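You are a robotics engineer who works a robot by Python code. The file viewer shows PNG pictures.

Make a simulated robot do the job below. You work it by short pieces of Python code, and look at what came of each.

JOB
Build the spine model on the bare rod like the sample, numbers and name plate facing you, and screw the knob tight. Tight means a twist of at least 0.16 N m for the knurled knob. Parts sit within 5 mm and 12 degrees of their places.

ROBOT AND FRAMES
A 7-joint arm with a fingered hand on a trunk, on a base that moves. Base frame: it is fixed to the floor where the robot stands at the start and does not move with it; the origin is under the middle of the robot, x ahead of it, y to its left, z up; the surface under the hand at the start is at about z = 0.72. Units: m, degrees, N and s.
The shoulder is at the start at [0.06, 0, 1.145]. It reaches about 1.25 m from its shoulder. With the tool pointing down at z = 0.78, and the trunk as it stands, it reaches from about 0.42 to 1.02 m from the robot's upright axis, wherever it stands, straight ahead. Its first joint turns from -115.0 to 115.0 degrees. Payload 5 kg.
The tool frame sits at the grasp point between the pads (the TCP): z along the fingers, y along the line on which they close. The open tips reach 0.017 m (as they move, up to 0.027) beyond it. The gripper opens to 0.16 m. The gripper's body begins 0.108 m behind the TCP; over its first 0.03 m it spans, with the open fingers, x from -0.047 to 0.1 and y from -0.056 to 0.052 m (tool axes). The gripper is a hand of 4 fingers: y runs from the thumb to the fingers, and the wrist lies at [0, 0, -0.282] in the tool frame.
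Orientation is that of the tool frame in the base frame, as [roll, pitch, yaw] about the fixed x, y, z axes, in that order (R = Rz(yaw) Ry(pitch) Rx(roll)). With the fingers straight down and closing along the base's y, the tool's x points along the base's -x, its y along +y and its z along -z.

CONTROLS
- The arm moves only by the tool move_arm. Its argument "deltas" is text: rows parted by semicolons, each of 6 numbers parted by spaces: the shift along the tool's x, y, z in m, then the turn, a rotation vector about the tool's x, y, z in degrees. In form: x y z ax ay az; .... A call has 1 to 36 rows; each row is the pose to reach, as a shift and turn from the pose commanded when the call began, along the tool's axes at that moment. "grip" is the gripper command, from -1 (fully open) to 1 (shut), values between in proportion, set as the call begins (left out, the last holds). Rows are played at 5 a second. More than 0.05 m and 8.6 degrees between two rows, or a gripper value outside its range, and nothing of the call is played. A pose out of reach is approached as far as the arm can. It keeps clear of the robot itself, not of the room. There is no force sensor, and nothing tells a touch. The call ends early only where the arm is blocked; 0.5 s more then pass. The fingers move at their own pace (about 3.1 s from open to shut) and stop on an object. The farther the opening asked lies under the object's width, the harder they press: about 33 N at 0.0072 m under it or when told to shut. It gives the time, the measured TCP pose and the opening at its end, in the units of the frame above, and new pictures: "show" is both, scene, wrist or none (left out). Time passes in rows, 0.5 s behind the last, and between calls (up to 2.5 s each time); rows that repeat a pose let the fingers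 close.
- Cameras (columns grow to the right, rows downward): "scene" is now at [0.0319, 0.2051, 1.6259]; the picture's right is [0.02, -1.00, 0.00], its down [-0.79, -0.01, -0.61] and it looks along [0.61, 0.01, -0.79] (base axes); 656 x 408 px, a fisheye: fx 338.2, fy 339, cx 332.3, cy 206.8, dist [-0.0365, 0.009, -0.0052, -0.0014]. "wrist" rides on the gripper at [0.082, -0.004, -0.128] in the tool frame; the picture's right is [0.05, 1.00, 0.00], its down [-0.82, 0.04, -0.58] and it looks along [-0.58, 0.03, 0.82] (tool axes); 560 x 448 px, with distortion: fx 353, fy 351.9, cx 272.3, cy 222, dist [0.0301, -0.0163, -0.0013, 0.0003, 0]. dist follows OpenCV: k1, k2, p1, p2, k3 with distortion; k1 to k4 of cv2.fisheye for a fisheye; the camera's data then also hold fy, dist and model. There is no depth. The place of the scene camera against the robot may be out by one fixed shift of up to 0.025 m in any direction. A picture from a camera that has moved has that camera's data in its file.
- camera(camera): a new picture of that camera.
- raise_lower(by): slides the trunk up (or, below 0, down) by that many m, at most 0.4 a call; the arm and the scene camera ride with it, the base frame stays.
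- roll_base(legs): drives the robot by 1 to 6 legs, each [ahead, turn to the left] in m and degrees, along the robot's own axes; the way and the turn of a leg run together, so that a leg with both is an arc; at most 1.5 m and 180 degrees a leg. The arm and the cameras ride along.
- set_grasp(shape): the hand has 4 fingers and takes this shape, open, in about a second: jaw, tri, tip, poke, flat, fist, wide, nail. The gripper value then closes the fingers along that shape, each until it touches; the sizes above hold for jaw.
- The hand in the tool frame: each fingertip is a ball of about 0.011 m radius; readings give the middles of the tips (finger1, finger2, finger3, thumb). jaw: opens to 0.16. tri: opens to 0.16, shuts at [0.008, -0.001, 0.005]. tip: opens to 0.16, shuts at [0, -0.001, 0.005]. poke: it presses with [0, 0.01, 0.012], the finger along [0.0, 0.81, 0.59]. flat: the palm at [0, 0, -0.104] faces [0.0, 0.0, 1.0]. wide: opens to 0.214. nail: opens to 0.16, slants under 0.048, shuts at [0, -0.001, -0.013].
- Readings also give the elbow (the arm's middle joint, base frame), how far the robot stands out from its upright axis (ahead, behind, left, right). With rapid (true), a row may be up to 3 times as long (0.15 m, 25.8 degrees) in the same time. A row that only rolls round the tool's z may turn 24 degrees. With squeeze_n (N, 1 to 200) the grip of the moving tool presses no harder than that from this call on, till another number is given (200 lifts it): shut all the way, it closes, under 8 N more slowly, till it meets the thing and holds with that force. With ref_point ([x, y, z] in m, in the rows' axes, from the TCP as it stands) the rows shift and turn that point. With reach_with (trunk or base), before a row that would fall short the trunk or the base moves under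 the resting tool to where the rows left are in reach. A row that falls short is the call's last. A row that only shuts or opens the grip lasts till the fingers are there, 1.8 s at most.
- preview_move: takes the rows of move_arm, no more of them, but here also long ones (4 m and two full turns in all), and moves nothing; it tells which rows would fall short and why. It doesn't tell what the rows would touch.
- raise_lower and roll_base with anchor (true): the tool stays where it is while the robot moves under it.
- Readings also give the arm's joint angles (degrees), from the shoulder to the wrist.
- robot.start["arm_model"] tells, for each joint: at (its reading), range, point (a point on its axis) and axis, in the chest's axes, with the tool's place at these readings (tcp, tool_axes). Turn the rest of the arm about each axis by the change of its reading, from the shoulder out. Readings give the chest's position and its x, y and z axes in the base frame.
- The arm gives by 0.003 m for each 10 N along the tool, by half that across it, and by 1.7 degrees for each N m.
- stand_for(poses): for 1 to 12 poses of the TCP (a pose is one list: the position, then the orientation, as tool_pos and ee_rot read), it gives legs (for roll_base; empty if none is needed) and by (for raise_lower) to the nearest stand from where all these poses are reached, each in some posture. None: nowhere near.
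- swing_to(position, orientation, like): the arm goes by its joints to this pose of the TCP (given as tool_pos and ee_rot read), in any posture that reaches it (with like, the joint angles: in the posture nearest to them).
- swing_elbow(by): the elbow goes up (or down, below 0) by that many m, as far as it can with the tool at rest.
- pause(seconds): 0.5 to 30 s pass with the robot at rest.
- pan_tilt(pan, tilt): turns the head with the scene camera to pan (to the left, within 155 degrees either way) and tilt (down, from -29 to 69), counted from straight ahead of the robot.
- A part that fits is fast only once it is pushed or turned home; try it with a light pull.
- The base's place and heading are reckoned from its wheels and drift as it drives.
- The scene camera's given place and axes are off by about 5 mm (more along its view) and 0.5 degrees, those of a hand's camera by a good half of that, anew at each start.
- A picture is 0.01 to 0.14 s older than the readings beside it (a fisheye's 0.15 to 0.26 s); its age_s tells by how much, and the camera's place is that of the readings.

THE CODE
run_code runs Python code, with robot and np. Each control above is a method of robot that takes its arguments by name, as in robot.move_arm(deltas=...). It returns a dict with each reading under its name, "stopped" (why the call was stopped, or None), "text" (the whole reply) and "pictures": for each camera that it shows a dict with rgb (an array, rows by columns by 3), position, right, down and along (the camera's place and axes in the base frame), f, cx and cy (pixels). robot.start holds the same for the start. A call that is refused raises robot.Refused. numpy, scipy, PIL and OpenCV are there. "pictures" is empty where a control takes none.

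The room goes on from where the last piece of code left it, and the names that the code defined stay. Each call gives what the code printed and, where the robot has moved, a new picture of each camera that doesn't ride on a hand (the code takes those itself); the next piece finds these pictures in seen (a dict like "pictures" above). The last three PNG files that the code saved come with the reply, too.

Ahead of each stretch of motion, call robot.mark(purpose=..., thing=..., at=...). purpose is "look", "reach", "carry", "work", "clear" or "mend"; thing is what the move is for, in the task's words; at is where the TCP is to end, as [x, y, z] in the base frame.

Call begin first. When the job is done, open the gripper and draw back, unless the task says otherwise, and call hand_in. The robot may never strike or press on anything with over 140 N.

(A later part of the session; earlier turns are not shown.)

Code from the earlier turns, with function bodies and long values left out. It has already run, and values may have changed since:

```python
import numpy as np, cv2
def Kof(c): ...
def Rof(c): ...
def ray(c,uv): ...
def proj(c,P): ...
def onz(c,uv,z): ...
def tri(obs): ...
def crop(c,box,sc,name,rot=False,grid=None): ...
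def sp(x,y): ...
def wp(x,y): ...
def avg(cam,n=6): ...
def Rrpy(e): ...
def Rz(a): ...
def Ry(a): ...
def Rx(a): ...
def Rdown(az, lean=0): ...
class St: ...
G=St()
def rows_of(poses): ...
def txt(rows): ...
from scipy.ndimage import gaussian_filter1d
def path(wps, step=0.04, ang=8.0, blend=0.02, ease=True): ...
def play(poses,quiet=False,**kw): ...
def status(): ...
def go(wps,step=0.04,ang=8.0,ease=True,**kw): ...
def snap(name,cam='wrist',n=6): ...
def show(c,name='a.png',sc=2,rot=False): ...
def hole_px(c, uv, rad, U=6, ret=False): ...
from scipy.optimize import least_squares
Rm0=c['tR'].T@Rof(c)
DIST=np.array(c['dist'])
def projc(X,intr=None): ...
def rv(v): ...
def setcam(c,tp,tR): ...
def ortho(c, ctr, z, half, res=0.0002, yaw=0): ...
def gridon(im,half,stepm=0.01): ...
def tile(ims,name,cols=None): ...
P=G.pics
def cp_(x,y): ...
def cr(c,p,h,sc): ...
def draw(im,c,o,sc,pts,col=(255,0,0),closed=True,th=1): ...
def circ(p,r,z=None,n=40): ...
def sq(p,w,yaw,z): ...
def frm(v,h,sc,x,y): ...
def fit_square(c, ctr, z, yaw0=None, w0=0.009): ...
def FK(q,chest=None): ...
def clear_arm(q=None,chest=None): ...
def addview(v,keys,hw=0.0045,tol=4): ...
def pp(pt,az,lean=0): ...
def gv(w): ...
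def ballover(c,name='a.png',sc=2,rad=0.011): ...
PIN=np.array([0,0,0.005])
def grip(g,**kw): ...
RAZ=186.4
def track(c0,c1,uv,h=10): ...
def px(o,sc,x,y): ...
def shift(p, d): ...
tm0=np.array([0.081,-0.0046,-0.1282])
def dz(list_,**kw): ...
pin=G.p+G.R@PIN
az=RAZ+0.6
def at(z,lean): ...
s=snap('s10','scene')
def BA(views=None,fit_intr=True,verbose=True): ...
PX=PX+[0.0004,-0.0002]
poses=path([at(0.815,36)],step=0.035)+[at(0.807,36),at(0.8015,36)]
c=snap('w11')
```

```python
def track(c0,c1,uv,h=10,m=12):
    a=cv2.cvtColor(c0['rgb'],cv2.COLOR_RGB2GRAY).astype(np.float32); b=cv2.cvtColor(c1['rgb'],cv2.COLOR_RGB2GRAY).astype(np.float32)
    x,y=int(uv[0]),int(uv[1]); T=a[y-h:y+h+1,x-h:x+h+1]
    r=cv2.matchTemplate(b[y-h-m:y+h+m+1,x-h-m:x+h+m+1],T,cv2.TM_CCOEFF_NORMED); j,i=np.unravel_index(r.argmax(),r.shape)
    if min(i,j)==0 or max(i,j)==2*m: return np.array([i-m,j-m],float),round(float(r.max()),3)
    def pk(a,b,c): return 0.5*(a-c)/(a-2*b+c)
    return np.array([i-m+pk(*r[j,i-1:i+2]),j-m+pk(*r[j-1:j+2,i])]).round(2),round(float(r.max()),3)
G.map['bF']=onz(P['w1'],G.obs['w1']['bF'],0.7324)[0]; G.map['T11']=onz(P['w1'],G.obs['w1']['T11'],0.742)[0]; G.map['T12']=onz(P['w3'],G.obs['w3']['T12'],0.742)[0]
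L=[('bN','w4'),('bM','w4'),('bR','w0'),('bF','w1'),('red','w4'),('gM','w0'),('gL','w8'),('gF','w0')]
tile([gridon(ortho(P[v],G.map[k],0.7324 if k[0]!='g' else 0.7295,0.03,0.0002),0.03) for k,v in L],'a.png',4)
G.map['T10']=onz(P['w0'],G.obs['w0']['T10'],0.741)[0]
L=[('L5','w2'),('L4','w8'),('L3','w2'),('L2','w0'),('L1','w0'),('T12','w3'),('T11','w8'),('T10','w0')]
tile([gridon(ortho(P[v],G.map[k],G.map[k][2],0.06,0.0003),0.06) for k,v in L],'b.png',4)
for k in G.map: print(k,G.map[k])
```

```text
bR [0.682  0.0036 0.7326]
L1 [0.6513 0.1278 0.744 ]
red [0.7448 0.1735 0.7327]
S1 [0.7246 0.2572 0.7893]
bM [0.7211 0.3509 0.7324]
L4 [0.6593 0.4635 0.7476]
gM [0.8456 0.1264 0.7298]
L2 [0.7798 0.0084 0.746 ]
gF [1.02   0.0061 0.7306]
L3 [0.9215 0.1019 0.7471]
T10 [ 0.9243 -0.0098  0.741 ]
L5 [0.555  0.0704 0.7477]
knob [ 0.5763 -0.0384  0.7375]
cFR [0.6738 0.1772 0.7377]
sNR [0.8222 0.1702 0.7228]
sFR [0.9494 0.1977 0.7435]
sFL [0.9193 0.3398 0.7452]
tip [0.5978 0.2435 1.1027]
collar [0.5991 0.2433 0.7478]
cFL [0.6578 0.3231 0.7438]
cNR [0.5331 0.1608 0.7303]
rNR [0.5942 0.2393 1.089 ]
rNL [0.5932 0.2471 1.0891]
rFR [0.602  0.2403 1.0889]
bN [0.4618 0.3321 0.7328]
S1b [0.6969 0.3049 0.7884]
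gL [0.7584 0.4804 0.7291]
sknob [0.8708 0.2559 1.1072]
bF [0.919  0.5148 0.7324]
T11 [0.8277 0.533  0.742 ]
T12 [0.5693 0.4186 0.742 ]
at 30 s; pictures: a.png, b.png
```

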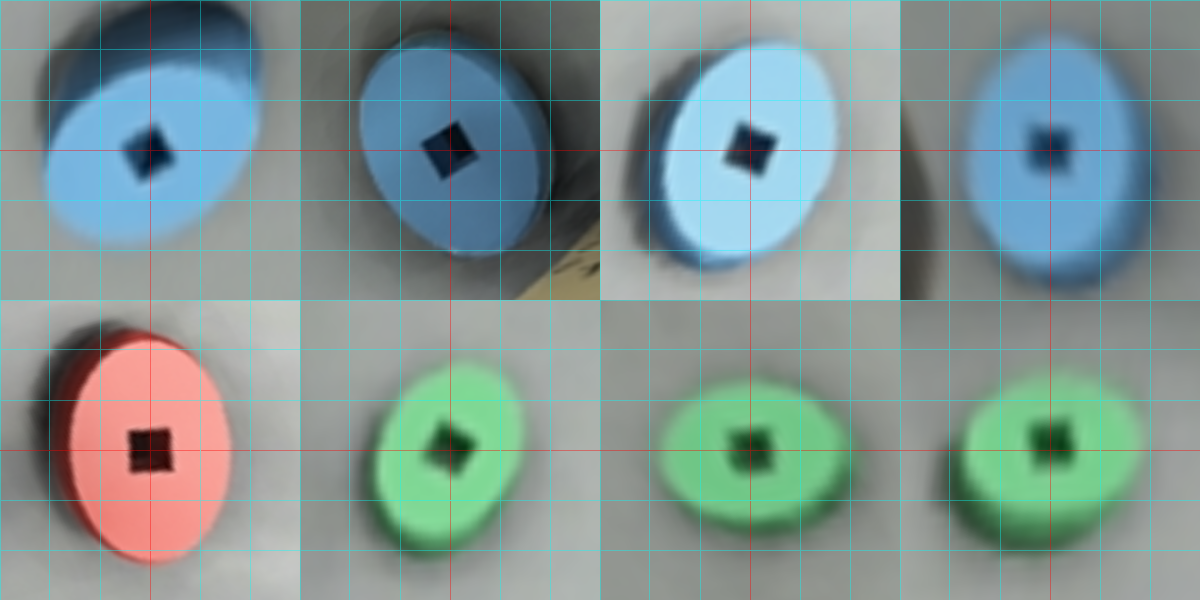

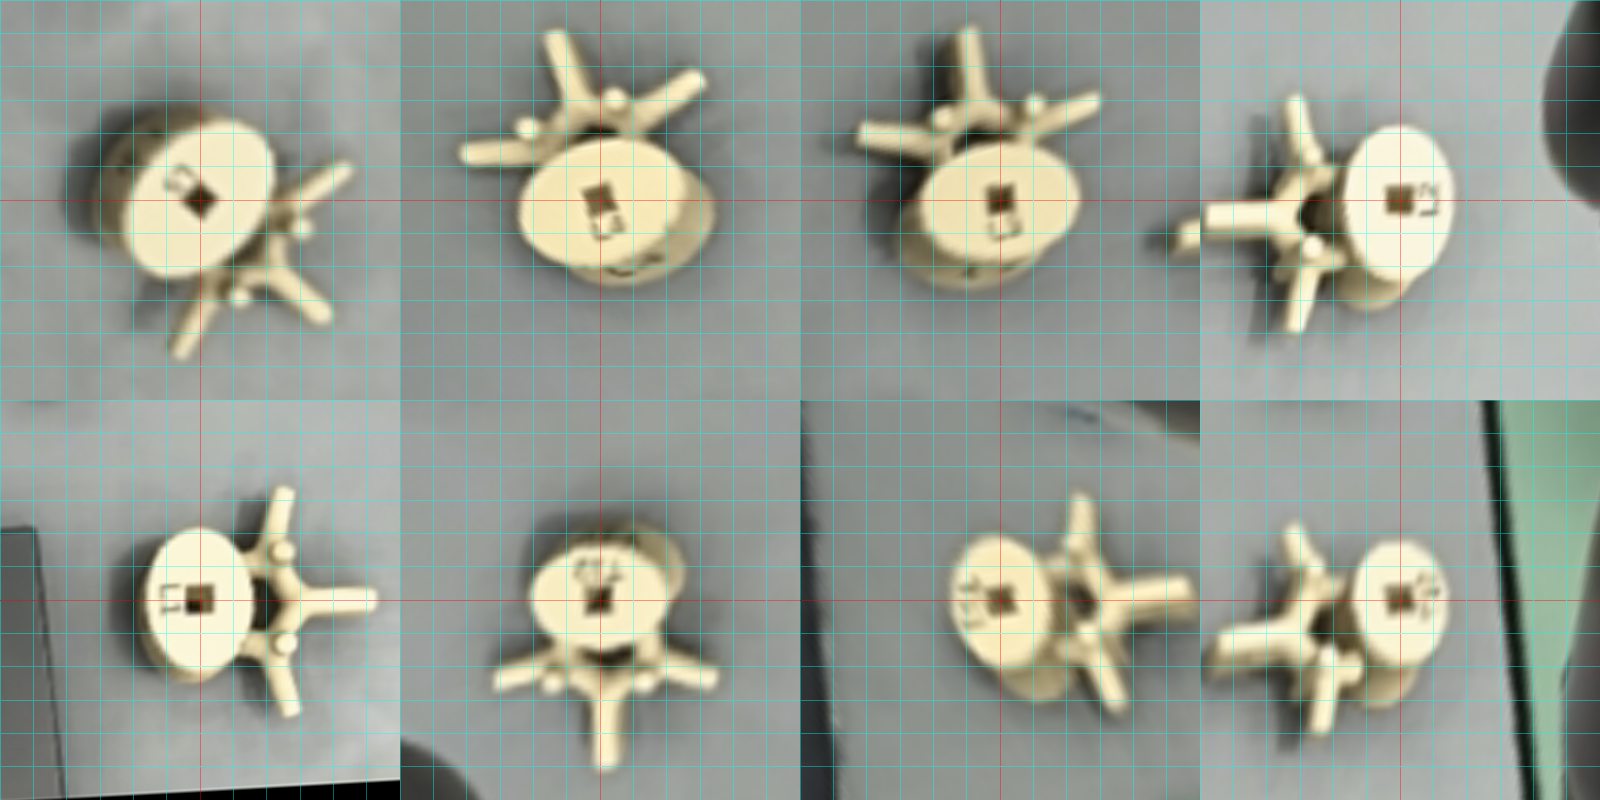

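```python
print(G.last['fingertips'])
robot.mark(purpose='clear',thing='sacrum S1',at=list(np.round(G.p,3)))
grip(gv(0.088))
c=snap('w12'); show(c,'a.png',2,True); print(G.last['fingertips'])
def rp(x,y): return wp(1119-x,895-y)
print('back edge',onz(P['w1'],[rp(835,397),rp(560,406),rp(230,421)],0.722))
print('side edges',onz(P['w1'],[rp(835,397),rp(1000,890),rp(95,675),rp(25,890)],0.722))
print('front edge',onz(P['w3'],[wp(280,463),wp(770,442),wp(920,430)],0.722))
print('board', tri([(P['w2'],wp(694,484)),(P['s3'],(427.5,177))]),tri([(P['w2'],wp(905,657)),(P['s3'],(429.5,98))]))
print('sign',tri([(P['w1'],rp(296,579)),(P['s3'],(271,175))]),tri([(P['w1'],rp(453,558)),(P['s3'],(305,171))]),onz(P['w1'],[rp(312,606),rp(445,590)],0.722))
```

```text
[[0.03, 0.1046, -0.0014], [-0.0002, 0.0303, 0.0057], [-0.0291, 0.1049, -0.0017], [0.0002, -0.0389, 0.0041]]
t 32.0 open 0.0885 [0.0, 0.054, 0.0063] [-0.0006, -0.0581, 0.0037] None
[[0.0301, 0.1246, -0.0149], [0.0, 0.054, 0.0063], [-0.0297, 0.125, -0.0153], [-0.0006, -0.0581, 0.0037]]
back edge [[ 1.0661 -0.0435  0.722 ]
 [ 1.0394  0.2407  0.722 ]
 [ 1.0026  0.5716  0.722 ]]
side edges [[ 1.0661 -0.0435  0.722 ]
 [ 0.6342 -0.0831  0.722 ]
 [ 0.7451  0.5916  0.722 ]
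 [ 0.6006  0.5737  0.722 ]]
front edge [[ 0.3726  0.4989  0.722 ]
 [ 0.4208  0.0245  0.722 ]
 [ 0.4412 -0.1131  0.722 ]]
board (array([ 0.8616, -0.1322,  0.73  ]), [0.0002, 0.0002]) (array([ 0.9716, -0.1003,  0.9849]), [0.019, 0.019])
sign (array([0.8064, 0.429 , 0.7851]), [0.0008, 0.0008]) (array([0.8346, 0.3136, 0.7759]), [0.0011, 0.0011]) [[0.8104 0.4362 0.722 ]
 [0.8303 0.3263 0.722 ]]
at 32 s; pictures: scene, a.png
```

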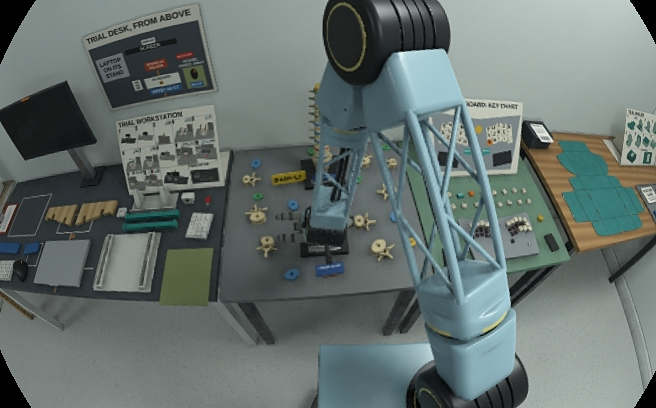

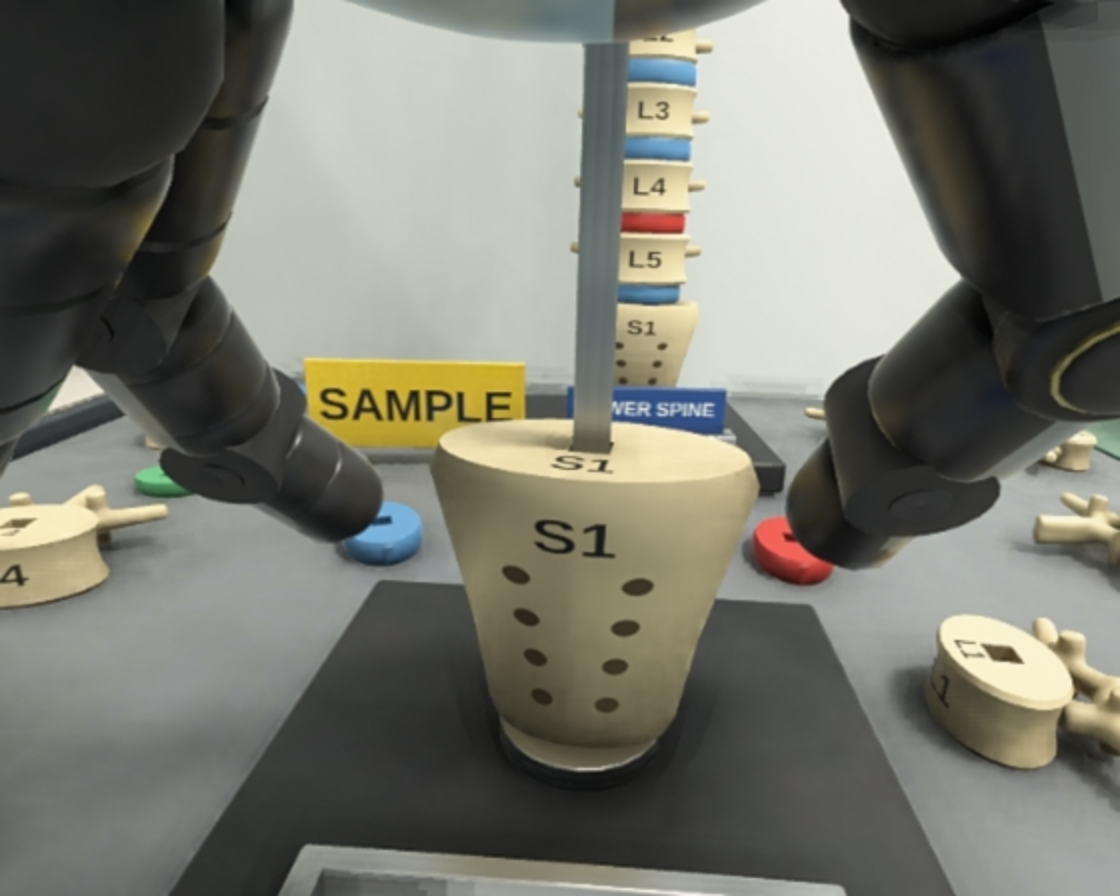

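```python
def toolray(uv):
    n=cv2.undistortPoints(np.array(uv,float).reshape(-1,1,2),np.array([[G.intr[0],0,G.intr[2]],[0,G.intr[1],G.intr[3]],[0,0,1]]),DIST).reshape(-1,2)
    return np.c_[n,np.ones(len(n))]@G.Rm.T
def onx(uv,x): d=toolray(uv); return G.tm+d*((x-G.tm[0])/d[:,0])[:,None]
print('w.048',onx([wp(287,390),wp(55,510),wp(800,405),wp(965,545)],0.013))
print('w.098',onx([wp(180,390),wp(-20,535),wp(925,420),wp(1060,570)],0.013))
TZ=0.722
parts={ # x,y, front azimuth (vertebra) or long-axis azimuth (disc), a, b, h
'L5':(0.555,0.0704,47.5,0.027,0.018,0.026),'L4':(0.6593,0.4635,198.4,0.026,0.018,0.026),'L3':(0.9215,0.1019,186,0.024,0.0175,0.025),
'L2':(0.7798,0.0084,270,0.023,0.017,0.024),'L1':(0.6513,0.1278,91.5,0.022,0.016,0.023),'T12':(0.5693,0.4186,2,0.021,0.016,0.022),
'T11':(0.8277,0.533,97,0.02,0.015,0.021),'T10':(0.9243,-0.0098,277,0.019,0.0145,0.02),
'bN':(0.4618,0.3321,121,0.0225,0.0165,0.0105),'bM':(0.7211,0.3509,30.4,0.0225,0.0165,0.0105),'bR':(0.682,0.0036,-22,0.0225,0.0165,0.0105),'bF':(0.919,0.5148,0,0.0225,0.0165,0.0105),
'red':(0.7448,0.1735,4.3,0.0225,0.0165,0.0105),'gM':(0.8456,0.1264,-28,0.0185,0.014,0.0078),'gL':(0.7584,0.4804,92,0.0185,0.014,0.0078),'gF':(1.02,0.0061,100,0.0185,0.014,0.0078),'gH':(0.985,0.305,30,0.0185,0.014,0.0078),
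'knob':(0.5763,-0.0384,0,0.014,0.014,0.016)}
G.left=set(parts)|{'plate'}; G.stack=0.8137
def boxpts(c,sz,yaw,z0,z1,d=0.008):
    xs=np.linspace(-sz[0]/2,sz[0]/2,int(sz[0]/d)+2); ys=np.linspace(-sz[1]/2,sz[1]/2,int(sz[1]/d)+2); zs=np.linspace(z0,z1,int((z1-z0)/d)+2)
    g=np.array(np.meshgrid(xs,ys,zs)).reshape(3,-1).T; return g@Rz(yaw).T+[c[0],c[1],0]
def partpts(k,z0=TZ,pose=None):
    x,y,a,A,B,h=parts[k]
    if pose: x,y,a=pose
    t=np.linspace(0,2*np.pi,24,endpoint=False); vert=k[0] in'LT'
    e=np.c_[(B if vert else A)*np.cos(t),(A if vert else B)*np.sin(t)]
    q=[np.c_[e*f,np.full(24,z)] for f,z in((1,h),(1,h/2),(0.5,h))]
    if vert:
        s=np.linspace(0,1,8)[:,None]
        for p0,p1 in(((-0.03,0),(-0.056,0)),((-0.02,0.01),(-0.028,0.039)),((-0.02,-0.01),(-0.028,-0.039))):
            q.append(np.c_[np.array(p0)+s*(np.array(p1)-p0),np.full(8,h*0.9)])
        q.append(np.array([[-0.025,0.014,h+0.006],[-0.025,-0.014,h+0.006]]))
    return np.vstack(q)@Rz(a).T+[x,y,z0]
def world(skip=()):
    W={k:partpts(k) for k in G.left if k in parts and k not in skip}
    if 'plate' in G.left and 'plate' not in skip: W['plate']=boxpts((0.485,0.218),(0.04,0.085),10,0.725,0.74)
    W['base']=np.vstack([boxpts((0.598,0.243),(0.14,0.15),6.4,0.735,0.742),boxpts((0.545,0.237),(0.016,0.095),6.4,0.745,0.755)])
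    if 'rod' not in skip:
        W['rod']=np.c_[np.full(80,0.598),np.full(80,0.2433),np.linspace(0.745,1.103,80)]
        W['stack']=np.vstack([circ((0.598,0.2433),0.024,z,16) for z in np.arange(0.75,G.stack+0.005,0.008)]+[np.array([[-0.056,0,z],[-0.028,0.039,z],[-0.028,-0.039,z]])@Rz(186.4).T+[0.598,0.2433,0] for z in np.arange(0.83,G.stack,0.01)])
    W['sample']=np.vstack([circ((0.875,0.257),0.026,z,16) for z in np.arange(0.75,1.112,0.01)]+[np.array([[-0.056,0,z],[-0.04,0,z],[-0.028,0.039,z],[-0.028,-0.039,z]])@Rz(192).T+[0.875,0.257,0] for z in np.arange(0.83,1.095,0.01)]+[boxpts((0.878,0.259),(0.14,0.15),12,0.735,0.742),boxpts((0.825,0.248),(0.016,0.095),12,0.745,0.78)])
    W['sign']=boxpts((0.822,0.373),(0.02,0.12),12,0.725,0.785)
    s=np.linspace(0,1,30)[:,None]
    W['boardR']=np.vstack([np.array([0.862,-0.132,0.73])+s*np.array([0.1,0.01,0.26])+np.array([0.1,-1,0])*d for d in np.arange(0,0.3,0.02)]+[np.array([0.862,-0.132,0.73])+s*np.array([0.15,0.015,0])])
    W['boardL']=np.vstack([np.array([0.80,0.625,0.73])+s*np.array([0.1,0.01,0.30])+np.array([-0.1,1,0])*d for d in np.arange(0,0.3,0.02)]+[np.array([0.80,0.625,0.73])+s*np.array([0.15,0.015,0])])
    return W
def handsph(w):
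    S=[]
    def seg(a,b,r0,r1,n=5):
        for t in np.linspace(0,1,n): S.append(np.r_[np.array(a)*(1-t)+np.array(b)*t,r0+(r1-r0)*t])
    f=w/2+0.011; k=0.046+0.33*w
    seg((0,f,0.006),(0,f+0.013,-0.016),0.011,0.012,3); seg((0,f+0.013,-0.016),(0,k,-0.046),0.012,0.013); seg((0,k,-0.046),(0,0.035,-0.1),0.013,0.015)
    seg((0,-f-0.002,0.004),(0,-f-0.014,-0.016),0.0125,0.013,3); seg((0,-f-0.014,-0.016),(0,-k-0.003,-0.05),0.013,0.015); seg((0,-k-0.003,-0.05),(0,-0.035,-0.1),0.015,0.016)
    sy=min(0.125,f+0.072); sz=np.interp(sy,[0.08,0.09,0.105,0.113,0.125],[0.006,0.005,-0.0015,-0.0055,-0.015])
    for x in(-0.03,0.03): seg((x,sy,sz),(x,sy*0.5+0.025,-0.055),0.011,0.013,6); seg((x,sy*0.5+0.025,-0.055),(x,0.035,-0.1),0.013,0.014)
    for x in(-0.02,0.02):
        for y in(-0.028,0.028): S.append([x,y,-0.135,0.032])
    seg((0.05,0,-0.135),(0.085,0,-0.13),0.012,0.019,4); S.append([-0.05,0,-0.132,0.017])
    seg((0,0,-0.18),(0,0,-0.282),0.04,0.057,6)
    return np.array(S)
WN=np.array([np.cos(np.radians(5.9)),np.sin(np.radians(5.9)),0]); WD=WN@[1.0394,0.2407,0]
from scipy.spatial import cKDTree
def hclear(poses,w,skip=(),table=False):
    W=world(skip); S=handsph(w); C=np.vstack([p+S[:,:3]@R.T for p,R in poses]); r=np.tile(S[:,3],len(poses))
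    out={k:float((cKDTree(q).query(C)[0]-r).min()) for k,q in W.items()}; out['wall']=float((WD-C@WN-r).min())
    if table: out['table']=float((C[:,2]-r-TZ).min())
    return sorted(((round(v,3),k) for k,v in out.items()))[:3]
order=['L5','red','L4','L3','L2','L1','T12','T11','T10']
for k in('bN','bM','bR','bF','red','gM','gL','gF','L5','L4','L3','L2','L1','T12','T11','T10'):
    x,y,a,A,B,h=parts[k]; vert=k[0] in'LT'
    for az,w in(((a,2*A),(a+180,2*A)) if vert else((a,2*B),(a+180,2*B),(a+90,2*A),(a+270,2*A))):
        print(k,round(az%360),round(w,3),hclear([pp([x,y,TZ+(h-0.008 if vert else 0.012)+d],az) for d in(0,0.03,0.1)],w+0.016,skip=(k,)))
```

```text
w.048 [[ 0.013  -0.0471 -0.0185]
 [ 0.013  -0.0688 -0.0528]
 [ 0.013   0.0471 -0.0163]
 [ 0.013   0.0599 -0.0532]]
w.098 [[ 0.013  -0.0653 -0.0201]
 [ 0.013  -0.0754 -0.0583]
 [ 0.013   0.069  -0.0198]
 [ 0.013   0.071  -0.0576]]
bN 121 0.033 [(-0.007, 'T12'), (0.034, 'base'), (0.05, 'plate')]
bN 301 0.033 [(0.032, 'T12'), (0.037, 'base'), (0.052, 'plate')]
bN 211 0.045 [(0.014, 'plate'), (0.022, 'base'), (0.066, 'stack')]
bN 31 0.045 [(-0.008, 'base'), (-0.004, 'plate'), (0.018, 'stack')]
bM 30 0.033 [(-0.008, 'sample'), (0.027, 'sign'), (0.029, 'L4')]
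bM 210 0.033 [(-0.002, 'L4'), (0.037, 'sample'), (0.045, 'T12')]
bM 120 0.045 [(-0.011, 'sign'), (0.006, 'base'), (0.04, 'gL')]
bM 300 0.045 [(-0.007, 'base'), (0.013, 'sign'), (0.013, 'stack')]
bR 338 0.033 [(0.03, 'L2'), (0.034, 'knob'), (0.04, 'L1')]
bR 158 0.033 [(0.001, 'L1'), (0.028, 'L2'), (0.048, 'red')]
bR 68 0.045 [(-0.003, 'L2'), (0.04, 'L1'), (0.046, 'L5')]
bR 248 0.045 [(-0.006, 'L5'), (0.02, 'L2'), (0.024, 'L1')]
bF 0 0.033 [(-0.012, 'wall'), (0.047, 'T11'), (0.052, 'sample')]
bF 180 0.033 [(0.005, 'boardL'), (0.025, 'wall'), (0.047, 'T11')]
bF 90 0.045 [(-0.035, 'wall'), (-0.006, 'T11'), (0.031, 'boardL')]
bF 270 0.045 [(-0.006, 'T11'), (0.008, 'wall'), (0.026, 'gL')]
red 4 0.033 [(-0.006, 'L2'), (0.033, 'L1'), (0.045, 'sample')]
red 184 0.033 [(0.023, 'sample'), (0.031, 'base'), (0.044, 'bM')]
red 94 0.045 [(-0.01, 'sample'), (0.007, 'base'), (0.011, 'gM')]
red 274 0.045 [(-0.009, 'L1'), (-0.007, 'base'), (0.012, 'sample')]
gM 332 0.028 [(-0.001, 'L2'), (0.004, 'sample'), (0.048, 'L3')]
gM 152 0.028 [(-0.008, 'sample'), (0.036, 'L2'), (0.049, 'L3')]
gM 62 0.037 [(-0.006, 'L3'), (0.0, 'T10'), (0.012, 'sample')]
gM 242 0.037 [(0.001, 'red'), (0.002, 'L3'), (0.019, 'sample')]
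gL 92 0.028 [(-0.008, 'T11'), (-0.007, 'L4'), (0.015, 'sign')]
gL 272 0.028 [(-0.006, 'L4'), (0.007, 'T11'), (0.034, 'sign')]
gL 182 0.037 [(0.026, 'sign'), (0.028, 'boardL'), (0.029, 'T11')]
gL 2 0.037 [(-0.0, 'bM'), (0.003, 'sign'), (0.028, 'T11')]
gF 100 0.028 [(-0.074, 'wall'), (0.019, 'T10'), (0.059, 'L3')]
gF 280 0.028 [(-0.035, 'wall'), (-0.002, 'T10'), (0.047, 'L3')]
gF 190 0.037 [(-0.023, 'wall'), (-0.008, 'L3'), (0.047, 'T10')]
gF 10 0.037 [(-0.06, 'wall'), (0.005, 'boardR'), (0.046, 'L3')]
L5 48 0.054 [(0.011, 'bR'), (0.025, 'knob'), (0.046, 'L1')]
L5 228 0.054 [(0.004, 'plate'), (0.036, 'base'), (0.049, 'knob')]
L4 198 0.052 [(0.049, 'bM'), (0.073, 'base'), (0.076, 'T12')]
L4 18 0.052 [(0.01, 'bM'), (0.012, 'base'), (0.072, 'sample')]
L3 186 0.048 [(-0.002, 'sample'), (0.002, 'T10'), (0.047, 'gM')]
L3 6 0.048 [(-0.001, 'T10'), (0.023, 'sample'), (0.028, 'wall')]
L2 270 0.046 [(0.011, 'bR'), (0.025, 'L1'), (0.037, 'T10')]
L2 90 0.046 [(0.005, 'T10'), (0.019, 'bR'), (0.036, 'L3')]
L1 92 0.044 [(0.004, 'red'), (0.028, 'L2'), (0.029, 'base')]
L1 272 0.044 [(-0.008, 'L5'), (-0.003, 'base'), (0.025, 'plate')]
T12 2 0.042 [(-0.007, 'base'), (0.03, 'stack'), (0.052, 'plate')]
T12 182 0.042 [(0.038, 'base'), (0.051, 'L4'), (0.072, 'stack')]
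T11 97 0.04 [(0.001, 'bF'), (0.012, 'boardL'), (0.025, 'gL')]
T11 277 0.04 [(0.001, 'L4'), (0.017, 'gL'), (0.02, 'bF')]
T10 277 0.038 [(-0.002, 'L2'), (0.013, 'boardR'), (0.027, 'gF')]
T10 97 0.038 [(0.007, 'gF'), (0.019, 'wall'), (0.049, 'boardR')]
at 32 s; pictures: none, as the robot has not moved
```

```python
ims=[]
for v in('w5','w4'):
    c=P[v]; p=G.map['bM']; im,o=cr(c,p,20,15)
    draw(im,c,o,15,sq(p,0.009,30.4,p[2]),(255,255,0))
    draw(im,c,o,15,sq(p,0.009,30.4,0.722),(255,0,0)); draw(im,c,o,15,sq(p,0.009,30.4,0.720),(0,255,0))
    ims.append(np.clip(im.astype(float)**0.6*255**0.4,0,255).astype(np.uint8))
tile(ims,'a.png')
def edge_pts(c,z,ys):
    out=[]
    for y in ys:
        x0=0.3726+(0.4989-y)*0.1016; xs=x0+np.linspace(-0.012,0.012,97); uv=proj(c,np.c_[xs,np.full(97,y),np.full(97,z)]).astype(np.float32)
        g=cv2.remap(c['rgb'].astype(np.float32).mean(2),uv[:,:1],uv[:,1:],cv2.INTER_LINEAR)[:,0]; d=-np.gradient(gaussian_filter1d(g,3)); out.append(xs[d.argmax()]-x0)
    return np.array(out)*1000
for z in(0.720,0.722,0.724):
    print(z,[np.median(edge_pts(P[v],z,ys)).round(2) for v,ys in(('w3',[0.3,0.32,0.34,0.36,0.38]),('w4',[0.3,0.32,0.34,0.36,0.38]),('w5',[0.3,0.32,0.34,0.36,0.38]))])
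```

```text
0.72 [np.float64(-1.75), np.float64(-2.75), np.float64(-8.5)]
0.722 [np.float64(-0.25), np.float64(0.5), np.float64(-3.5)]
0.724 [np.float64(1.25), np.float64(3.75), np.float64(-6.75)]
at 32 s; pictures: a.png
```

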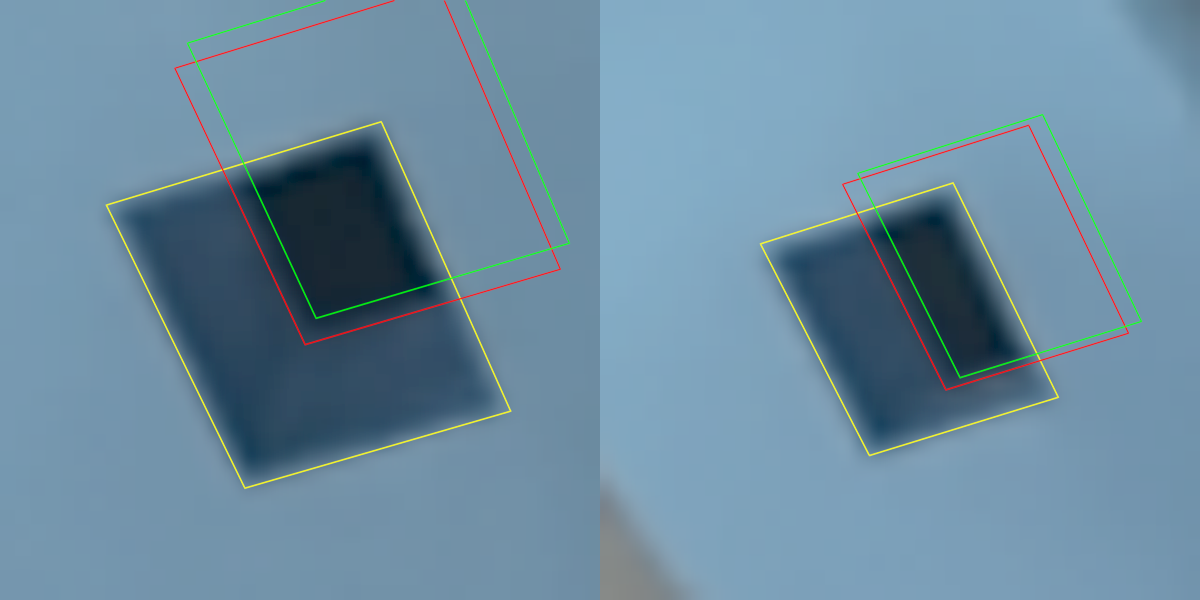

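```python
TZ=0.7212; G.stack=0.8142
def pinch_now(): return G.p+G.R@PIN
b=G.map['bN']; robot.mark(purpose='reach',thing='blue disc',at=[0.462,0.332,0.739])
p0=pinch_now()
poses=path([pp(p0+[-0.055,-0.006,0.012],187,30),pp([b[0]+0.01,b[1]-0.01,0.80],208,3),pp([b[0],b[1],0.772],211,0)])
print(hclear(poses[2:],0.088,skip=('bN',)))
play(poses)
c=snap('w13'); ballover(c)
```

```text
[(0.027, 'plate'), (0.032, 'base'), (0.036, 'stack')]
t 34.2 tcp [0.4611, 0.3343, 0.7762] err mm [-0.7  2.2 -0.8] deg [-0.03 -0.14 -0.1 ] open 0.0883 q [-57.3, 43.3, -20.3, 124.0, -136.2, -19.8, 59.3] elb [0.2708, 0.305, 1.4804] chest [-0.0001, 0.0014, 1.1439]
at 34 s; pictures: scene, a.png
```

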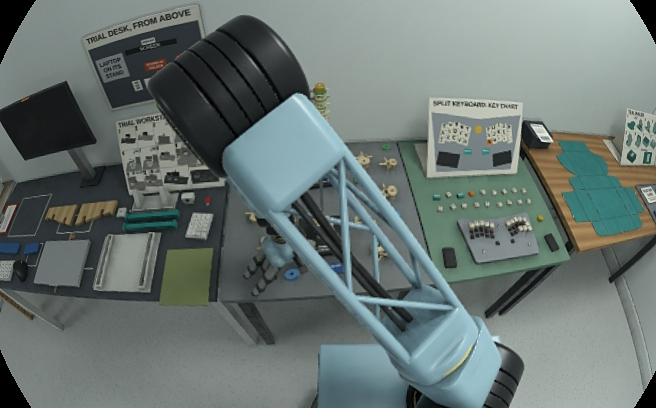

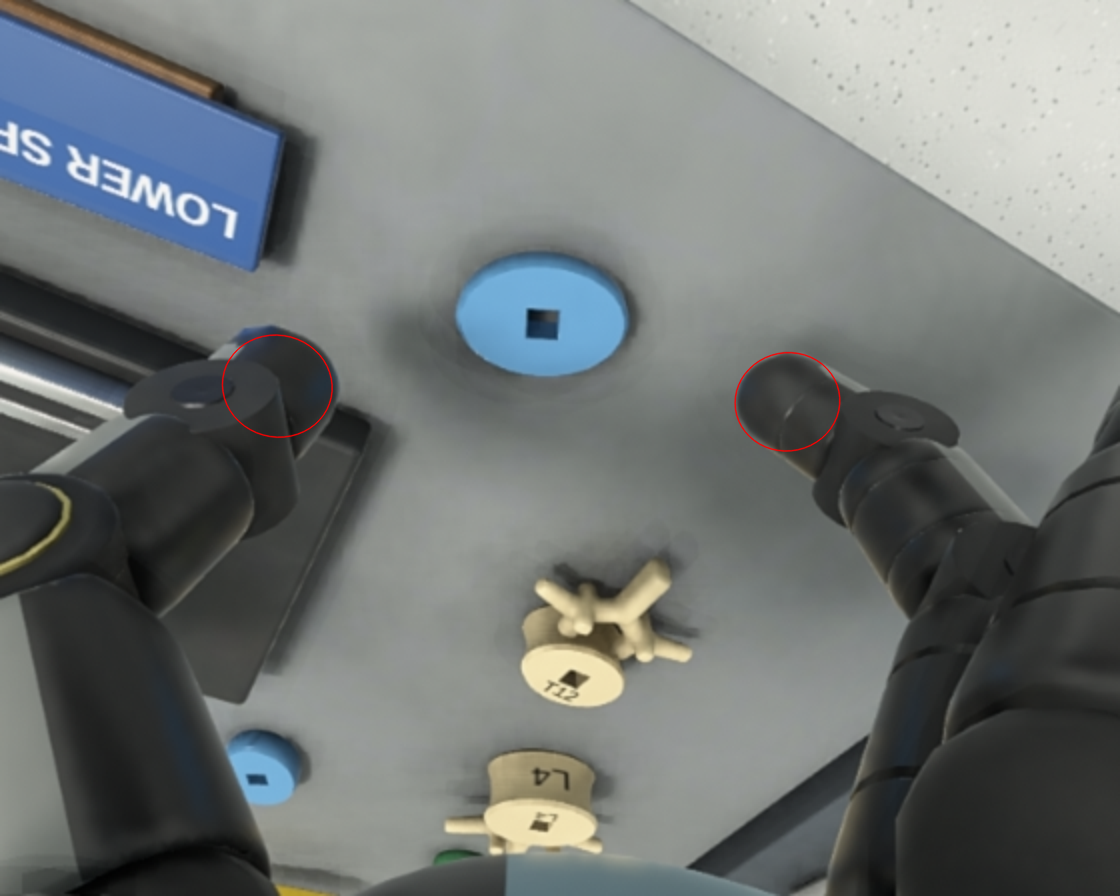

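```python
def locate(c,guess,z,yaw0=None,search=0.006):
    setcam(c,c['cp'],c['cR'])
    g=np.array([guess[0],guess[1],z]); dep=(g-c['position'])@c['along']
    u=hole_px(c,proj(c,g)[0],0.004*353/dep); p=onz(c,u,z)[0]
    p,y,w=fit_square(c,p,z,yaw0); p,y,w=fit_square(c,p,z,y)
    return p,y,w
p,y,w=locate(c,b,0.7323,211); print(p,y,w,p-b)
go([pp([p[0],p[1],TZ+0.0123],y)],step=0.015,grip=gv(0.062))
c=snap('w14'); ballover(c); print(locate(c,p,0.7323,y),pinch_now(),G.last['fingertips'])
```

```text
[0.4639 0.3327 0.7323] 210.42249176248023 8.638710604064018 [ 0.002   0.0006 -0.0005]
t 35.6 tcp [0.4639, 0.335, 0.7382] err mm [ 0.   2.3 -0.3] deg [-0.09 -0.05 -0.12] open 0.0606 q [-54.1, 47.3, -16.7, 122.4, -133.1, -16.7, 56.6] elb [0.3, 0.313, 1.4521] chest [0.0001, 0.0013, 1.1438]
(array([0.4612, 0.3322, 0.7323]), np.float64(210.20799424287648), np.float64(8.622543117129114)) [0.4639 0.3327 0.7335] [[0.0303, 0.1219, -0.0123], [-0.0003, 0.0395, 0.006], [-0.0301, 0.1221, -0.0125], [0.0001, -0.0442, 0.0046]]
at 36 s; pictures: scene, a.png
```

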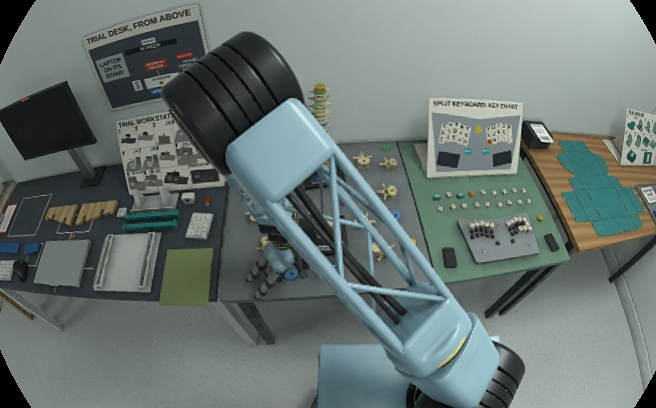

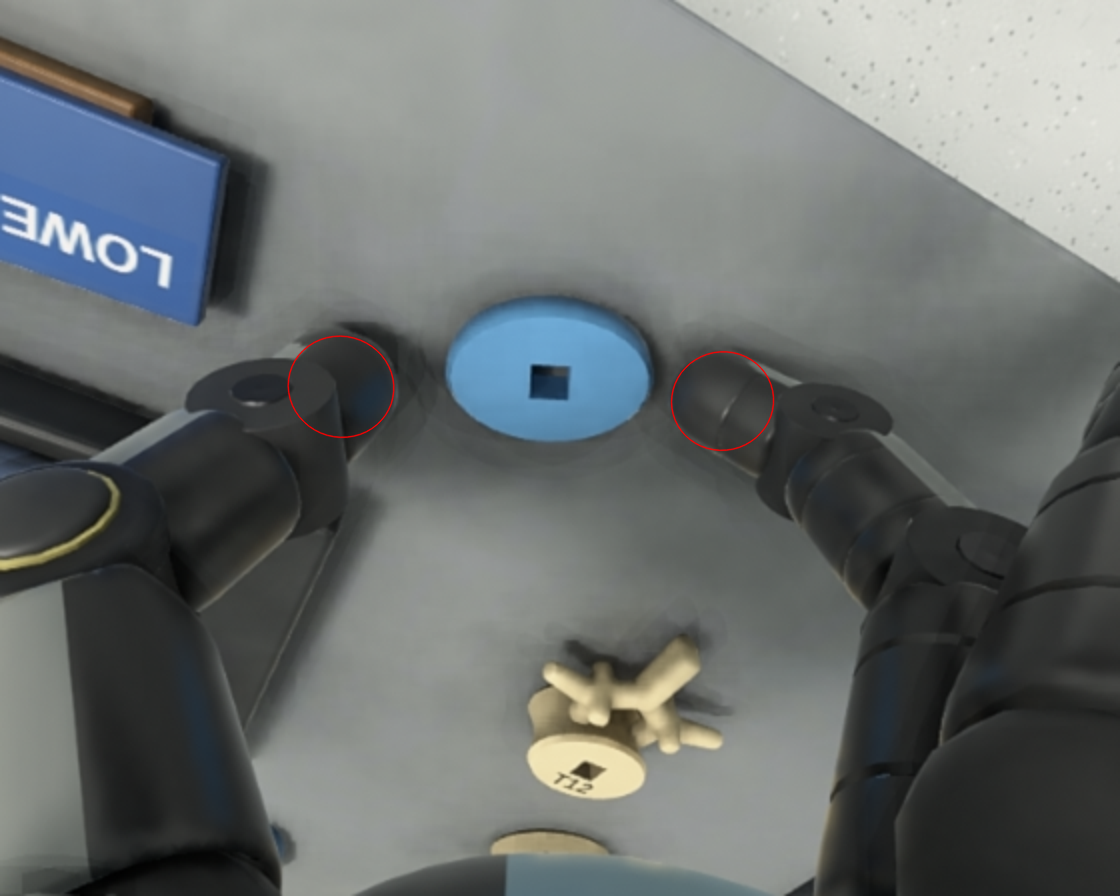

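```python
for v in('w13','w14'):
    c=P[v]; print(v,'cam read - cmd',((c['raw'][0]-(c['cp']+c['cR']@np.array([0.082,-0.004,-0.128])))*1000).round(1),'tcp',((c['tp']-c['cp'])*1000).round(1))
def sqpx(v,xy,z):
    c=P[v]; p=onz(c,wp(*xy),z)[0]; p,y,w=fit_square(c,p,z); return proj(c,p)[0]
G.obs['w13']={'bN':sqpx('w13',(543,323),0.7323),'T12':sqpx('w13',(574,678),0.743),'L4':hole_px(P['w13'],wp(543,822),3),'bM':hole_px(P['w13'],wp(258,779),2.5)}
G.obs['w14']={'bN':sqpx('w14',(550,381),0.7323),'T12':sqpx('w14',(588,770),0.743)}
G.man['w13']={'pl1':np.array(wp(256,269)),'pl2':np.array(wp(283,132))}; G.man['w14']={'pl1':np.array(wp(198,324)),'pl2':np.array(wp(225,160))}
BA(); print(G.map['bN'],G.map['T12'],G.map['pl1'],G.map['pl2'])
c=P['w14']; print(c['eR'].T@(G.map['bN']-c['ep']))
```

```text
w13 cam read - cmd [-2.5  3.6 -1.1] tcp [-0.7  2.2 -0.8]
w14 cam read - cmd [0.5 2.3 0.7] tcp [ 0.   2.3 -0.3]
mount [ 0.0815 -0.004  -0.1283] [-0.2436 -0.1797  0.1733] intr [353.1846 351.9715 271.5139 222.1144] rms 0.1532905592531807
w0 [-0.3  0.3  0.2] [-0.06 -0.03  0.08]
w1 [ 1.8  0.4 -0.5] [-0.02 -0.11  0.13]
w2 [ 0.1 -0.7 -0.1] [-0.09 -0.    0.06]
w3 [ 0.9 -0.   0.2] [-0.01 -0.06 -0.06]
w4 [-0.9  0.6 -0.2] [-0.01 -0.09 -0.04]
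w5 [ 0.4 -0.3 -0. ] [ 0.02  0.05 -0.04]
w7 [-0.3  0.1  0. ] [ 0.16  0.03 -0.04]
w8 [-0.7 -0.5 -0.2] [-0.05  0.09 -0.18]
w13 [-1.4 -0.1 -0.2] [ 0.01 -0.03  0.03]
w14 [0.7 0.1 0.9] [ 0. -0. -0.]
res w1 tip [-0.9244  0.6326]
[0.462  0.3324 0.7326] [0.5703 0.4185 0.7435] [0.4872 0.2645 0.7372] [0.4557 0.2574 0.7316]
[0.0024 0.001  0.0068]
at 36 s; pictures: none, as the robot has not moved
```

```python
play([(G.p+G.R@np.array([0.0023,0.0015,0.0007]),G.R)])
grip(1,squeeze_n=6)
c=snap('w15'); ballover(c); p,y,w=locate(c,G.map['bN'],0.7323,210); print(p,y,w,G.R.T@(p-G.p))
```

```text
t 36.3 tcp [0.4602, 0.3345, 0.739] err mm [-0.9  1.7  1.2] deg [-0.09 -0.05 -0.12] open 0.0618 q [-54.2, 47.2, -16.5, 122.7, -132.8, -16.4, 56.5] elb [0.3012, 0.3115, 1.454] chest [-0.0, 0.0012, 1.1439]
t 37.0 open 0.0505 [0.0006, 0.0373, 0.0057] [0.0, -0.0376, 0.0041] None
[0.4605 0.3321 0.7323] 210.26145885748556 8.605346478626386 [ 0.001  -0.0003  0.0055]
at 37 s; pictures: scene, a.png
```

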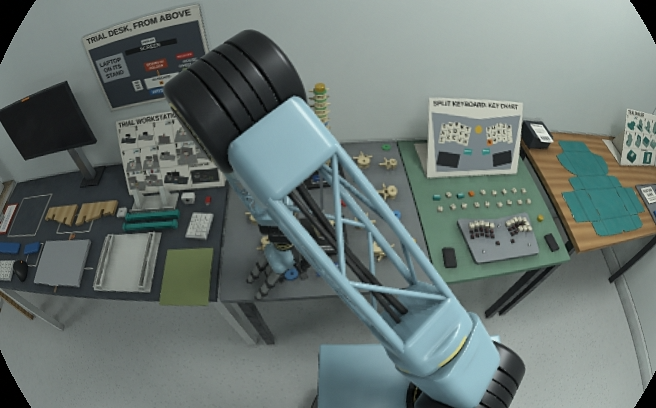

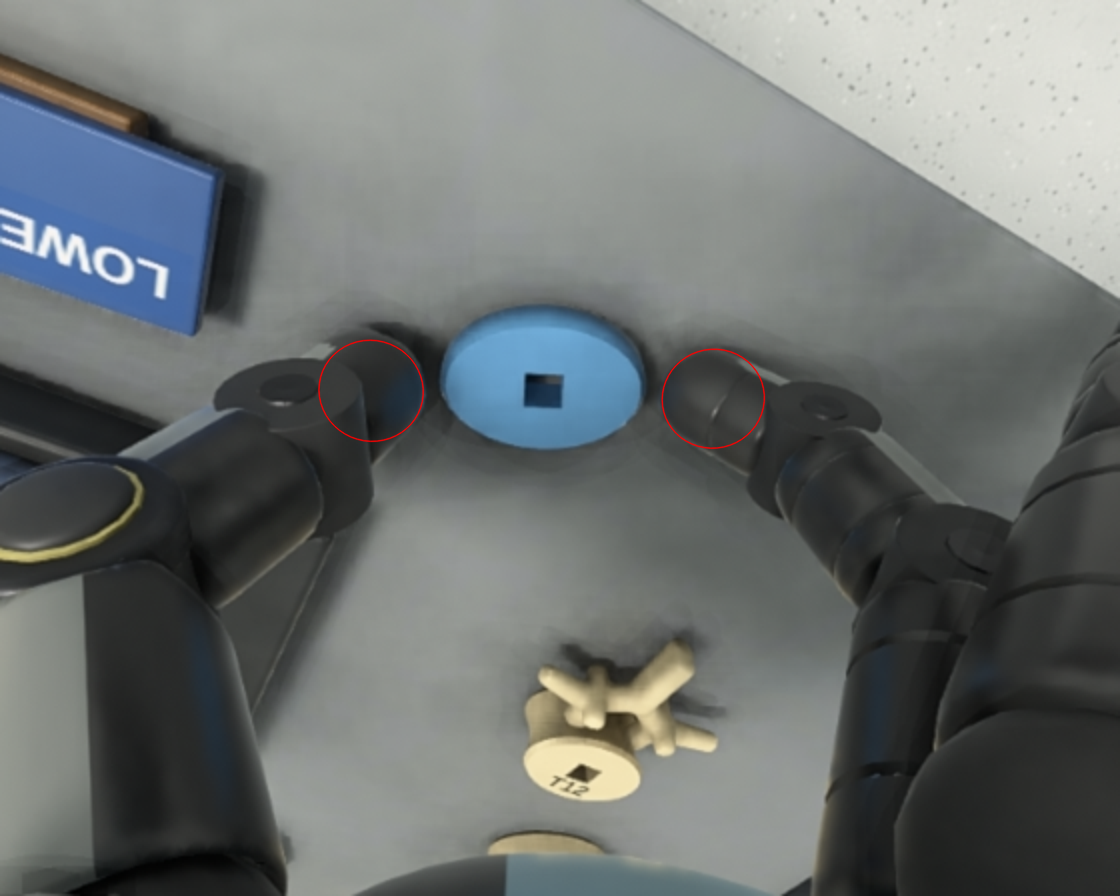

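```python
play([(G.p+[0,0,0.0012],G.R)]*2,grip=1,squeeze_n=6)
c=snap('w16'); ballover(c); p,y,w=locate(c,G.map['bN'],0.7323,210); print(p,y,w,G.R.T@(p-G.p),G.last['fingertips'])
```

```text
t 37.9 tcp [0.4601, 0.3344, 0.7392] err mm [-1.   1.6  0.2] deg [-0.17 -0.1  -0.12] open 0.0437 q [-54.3, 47.2, -16.7, 122.7, -132.9, -16.5, 56.6] elb [0.2985, 0.3117, 1.4514] chest [0.0001, 0.0013, 1.1438]
[0.4614 0.3328 0.7323] 209.6857237832984 8.661321877772542 [-0.0003 -0.0002  0.0067] [[0.0301, 0.114, -0.0058], [0.0001, 0.0312, 0.0057], [-0.0299, 0.1146, -0.0074], [0.0004, -0.0329, 0.0033]]
at 38 s; pictures: scene, a.png
```

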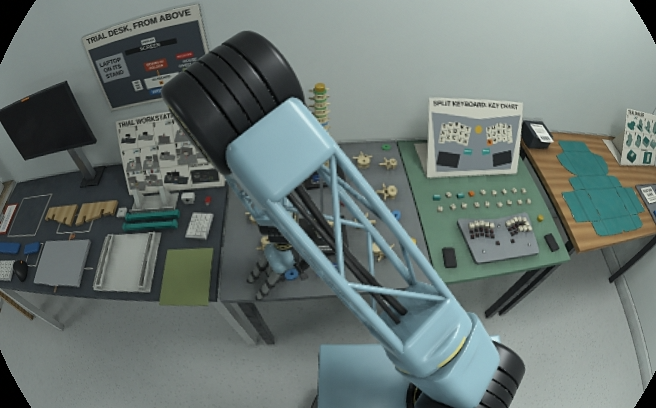

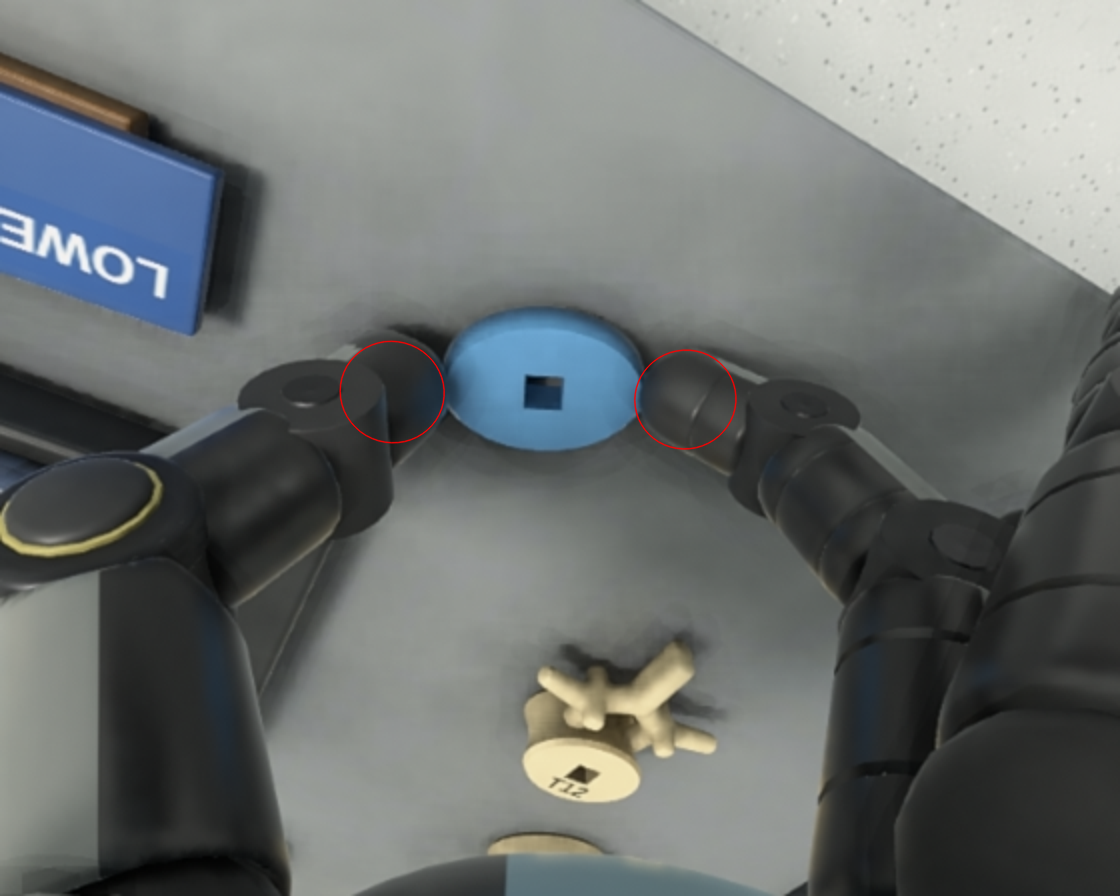

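```python
robot.mark(purpose='carry',thing='blue disc',at=[0.598,0.243,0.825])
print(robot.preview_move(deltas=txt(rows_of([(np.array([0.47,0.325,1.1]),Rdown(195)),(np.array([0.598,0.2435,1.153]),Rdown(186.4)),pp([0.598,0.2435,1.06],186.4,0),pp([0.598,0.2435,1.01],186.4,36),pp([0.598,0.2435,0.83],186.4,36)])))['text'])
dz([-0.006,-0.018,-0.035])
c=snap('w17'); ballover(c); print(track(P['w16'],c,(272,195),14))
```

```text
every row is in reach
fingertips at the last pose, as now bent (base frame): [[0.555, 0.354, 0.821], [0.595, 0.276, 0.829], [0.603, 0.36, 0.857], [0.601, 0.211, 0.83]]
t 39.0 tcp [0.4614, 0.3326, 0.7733] err mm [ 0.3 -0.2 -0.7] deg [-0.09 -0.05 -0.12] open 0.0433 q [-57.6, 43.8, -20.8, 123.8, -134.5, -20.0, 58.2] elb [0.2749, 0.3058, 1.4762] chest [0.0003, 0.0015, 1.1438]
(array([ 0.24, -0.09]), 0.983)
at 39 s; pictures: scene, a.png
```

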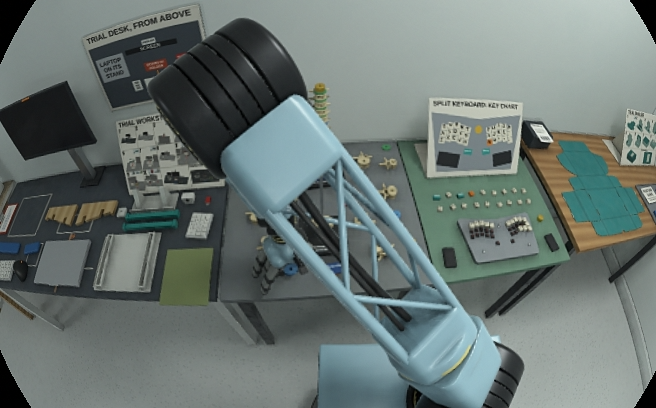

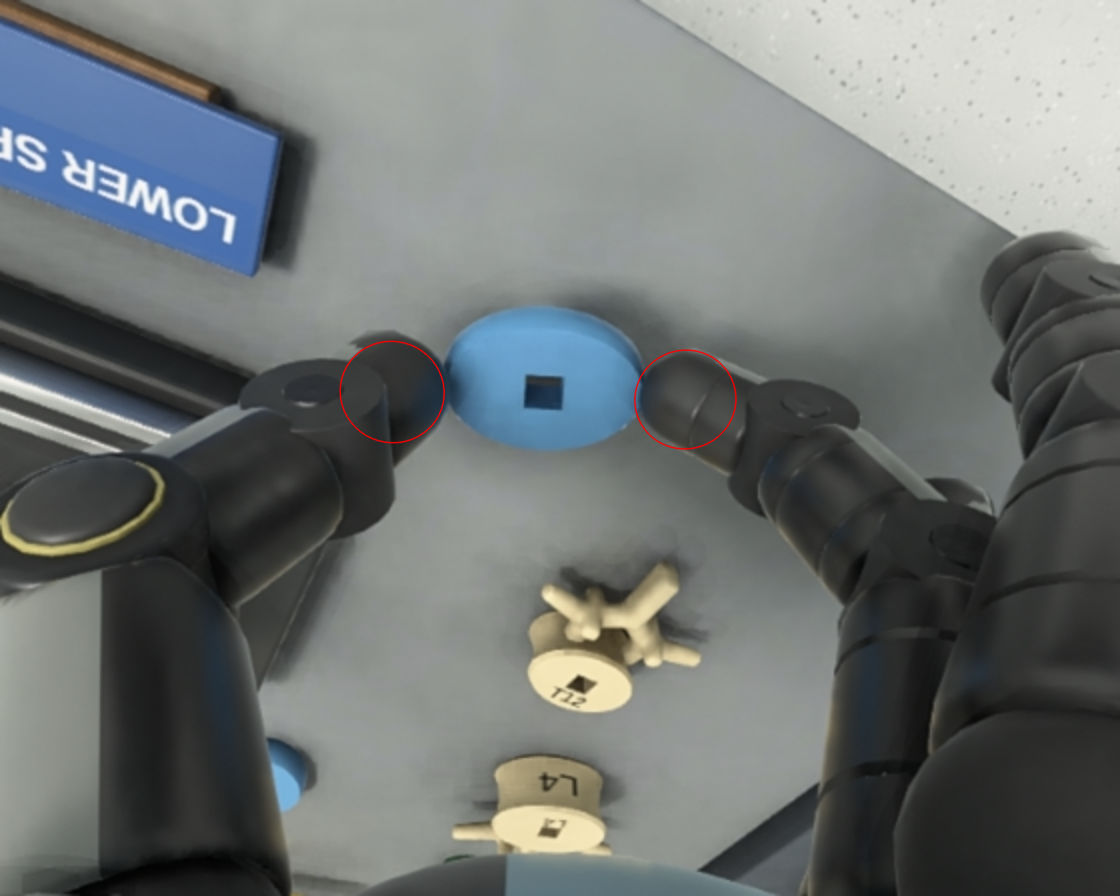

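```python
ROD=G.map['tip'].copy()
go([([0.475,0.322,1.09],Rdown(197)),([0.53,0.285,1.16],Rdown(190)),([ROD[0],ROD[1],1.155],Rdown(186.9))])
c=snap('w18'); ballover(c); print(track(P['w16'],c,(272,195),14),G.last['fingertips'])
setcam(c,c['cp'],c['cR'])
im,o=cr(c,ROD-[0,0,0.008],25,16)
draw(im,c,o,16,circ(ROD,0.00175)); draw(im,c,o,16,sq(ROD,0.008,6.4,ROD[2]-0.0138),(0,0,255)); print(o)
tile([im],'b.png')
```

```text
t 42.1 tcp [0.5987, 0.2456, 1.1533] err mm [ 0.9  2.  -1.7] deg [0.09 0.11 0.2 ] open 0.043 q [-78.2, 31.1, -72.7, 104.2, -147.9, -69.1, 78.3] elb [0.155, 0.2565, 1.5635] chest [0.0001, 0.0013, 1.144]
(array([0.29, 0.6 ]), 0.921) [[0.03, 0.0953, 0.0052], [0.0001, 0.0312, 0.0057], [-0.0293, 0.099, 0.0039], [0.0004, -0.0329, 0.0033]]
(246, 121)
at 42 s; pictures: scene, a.png, b.png
```

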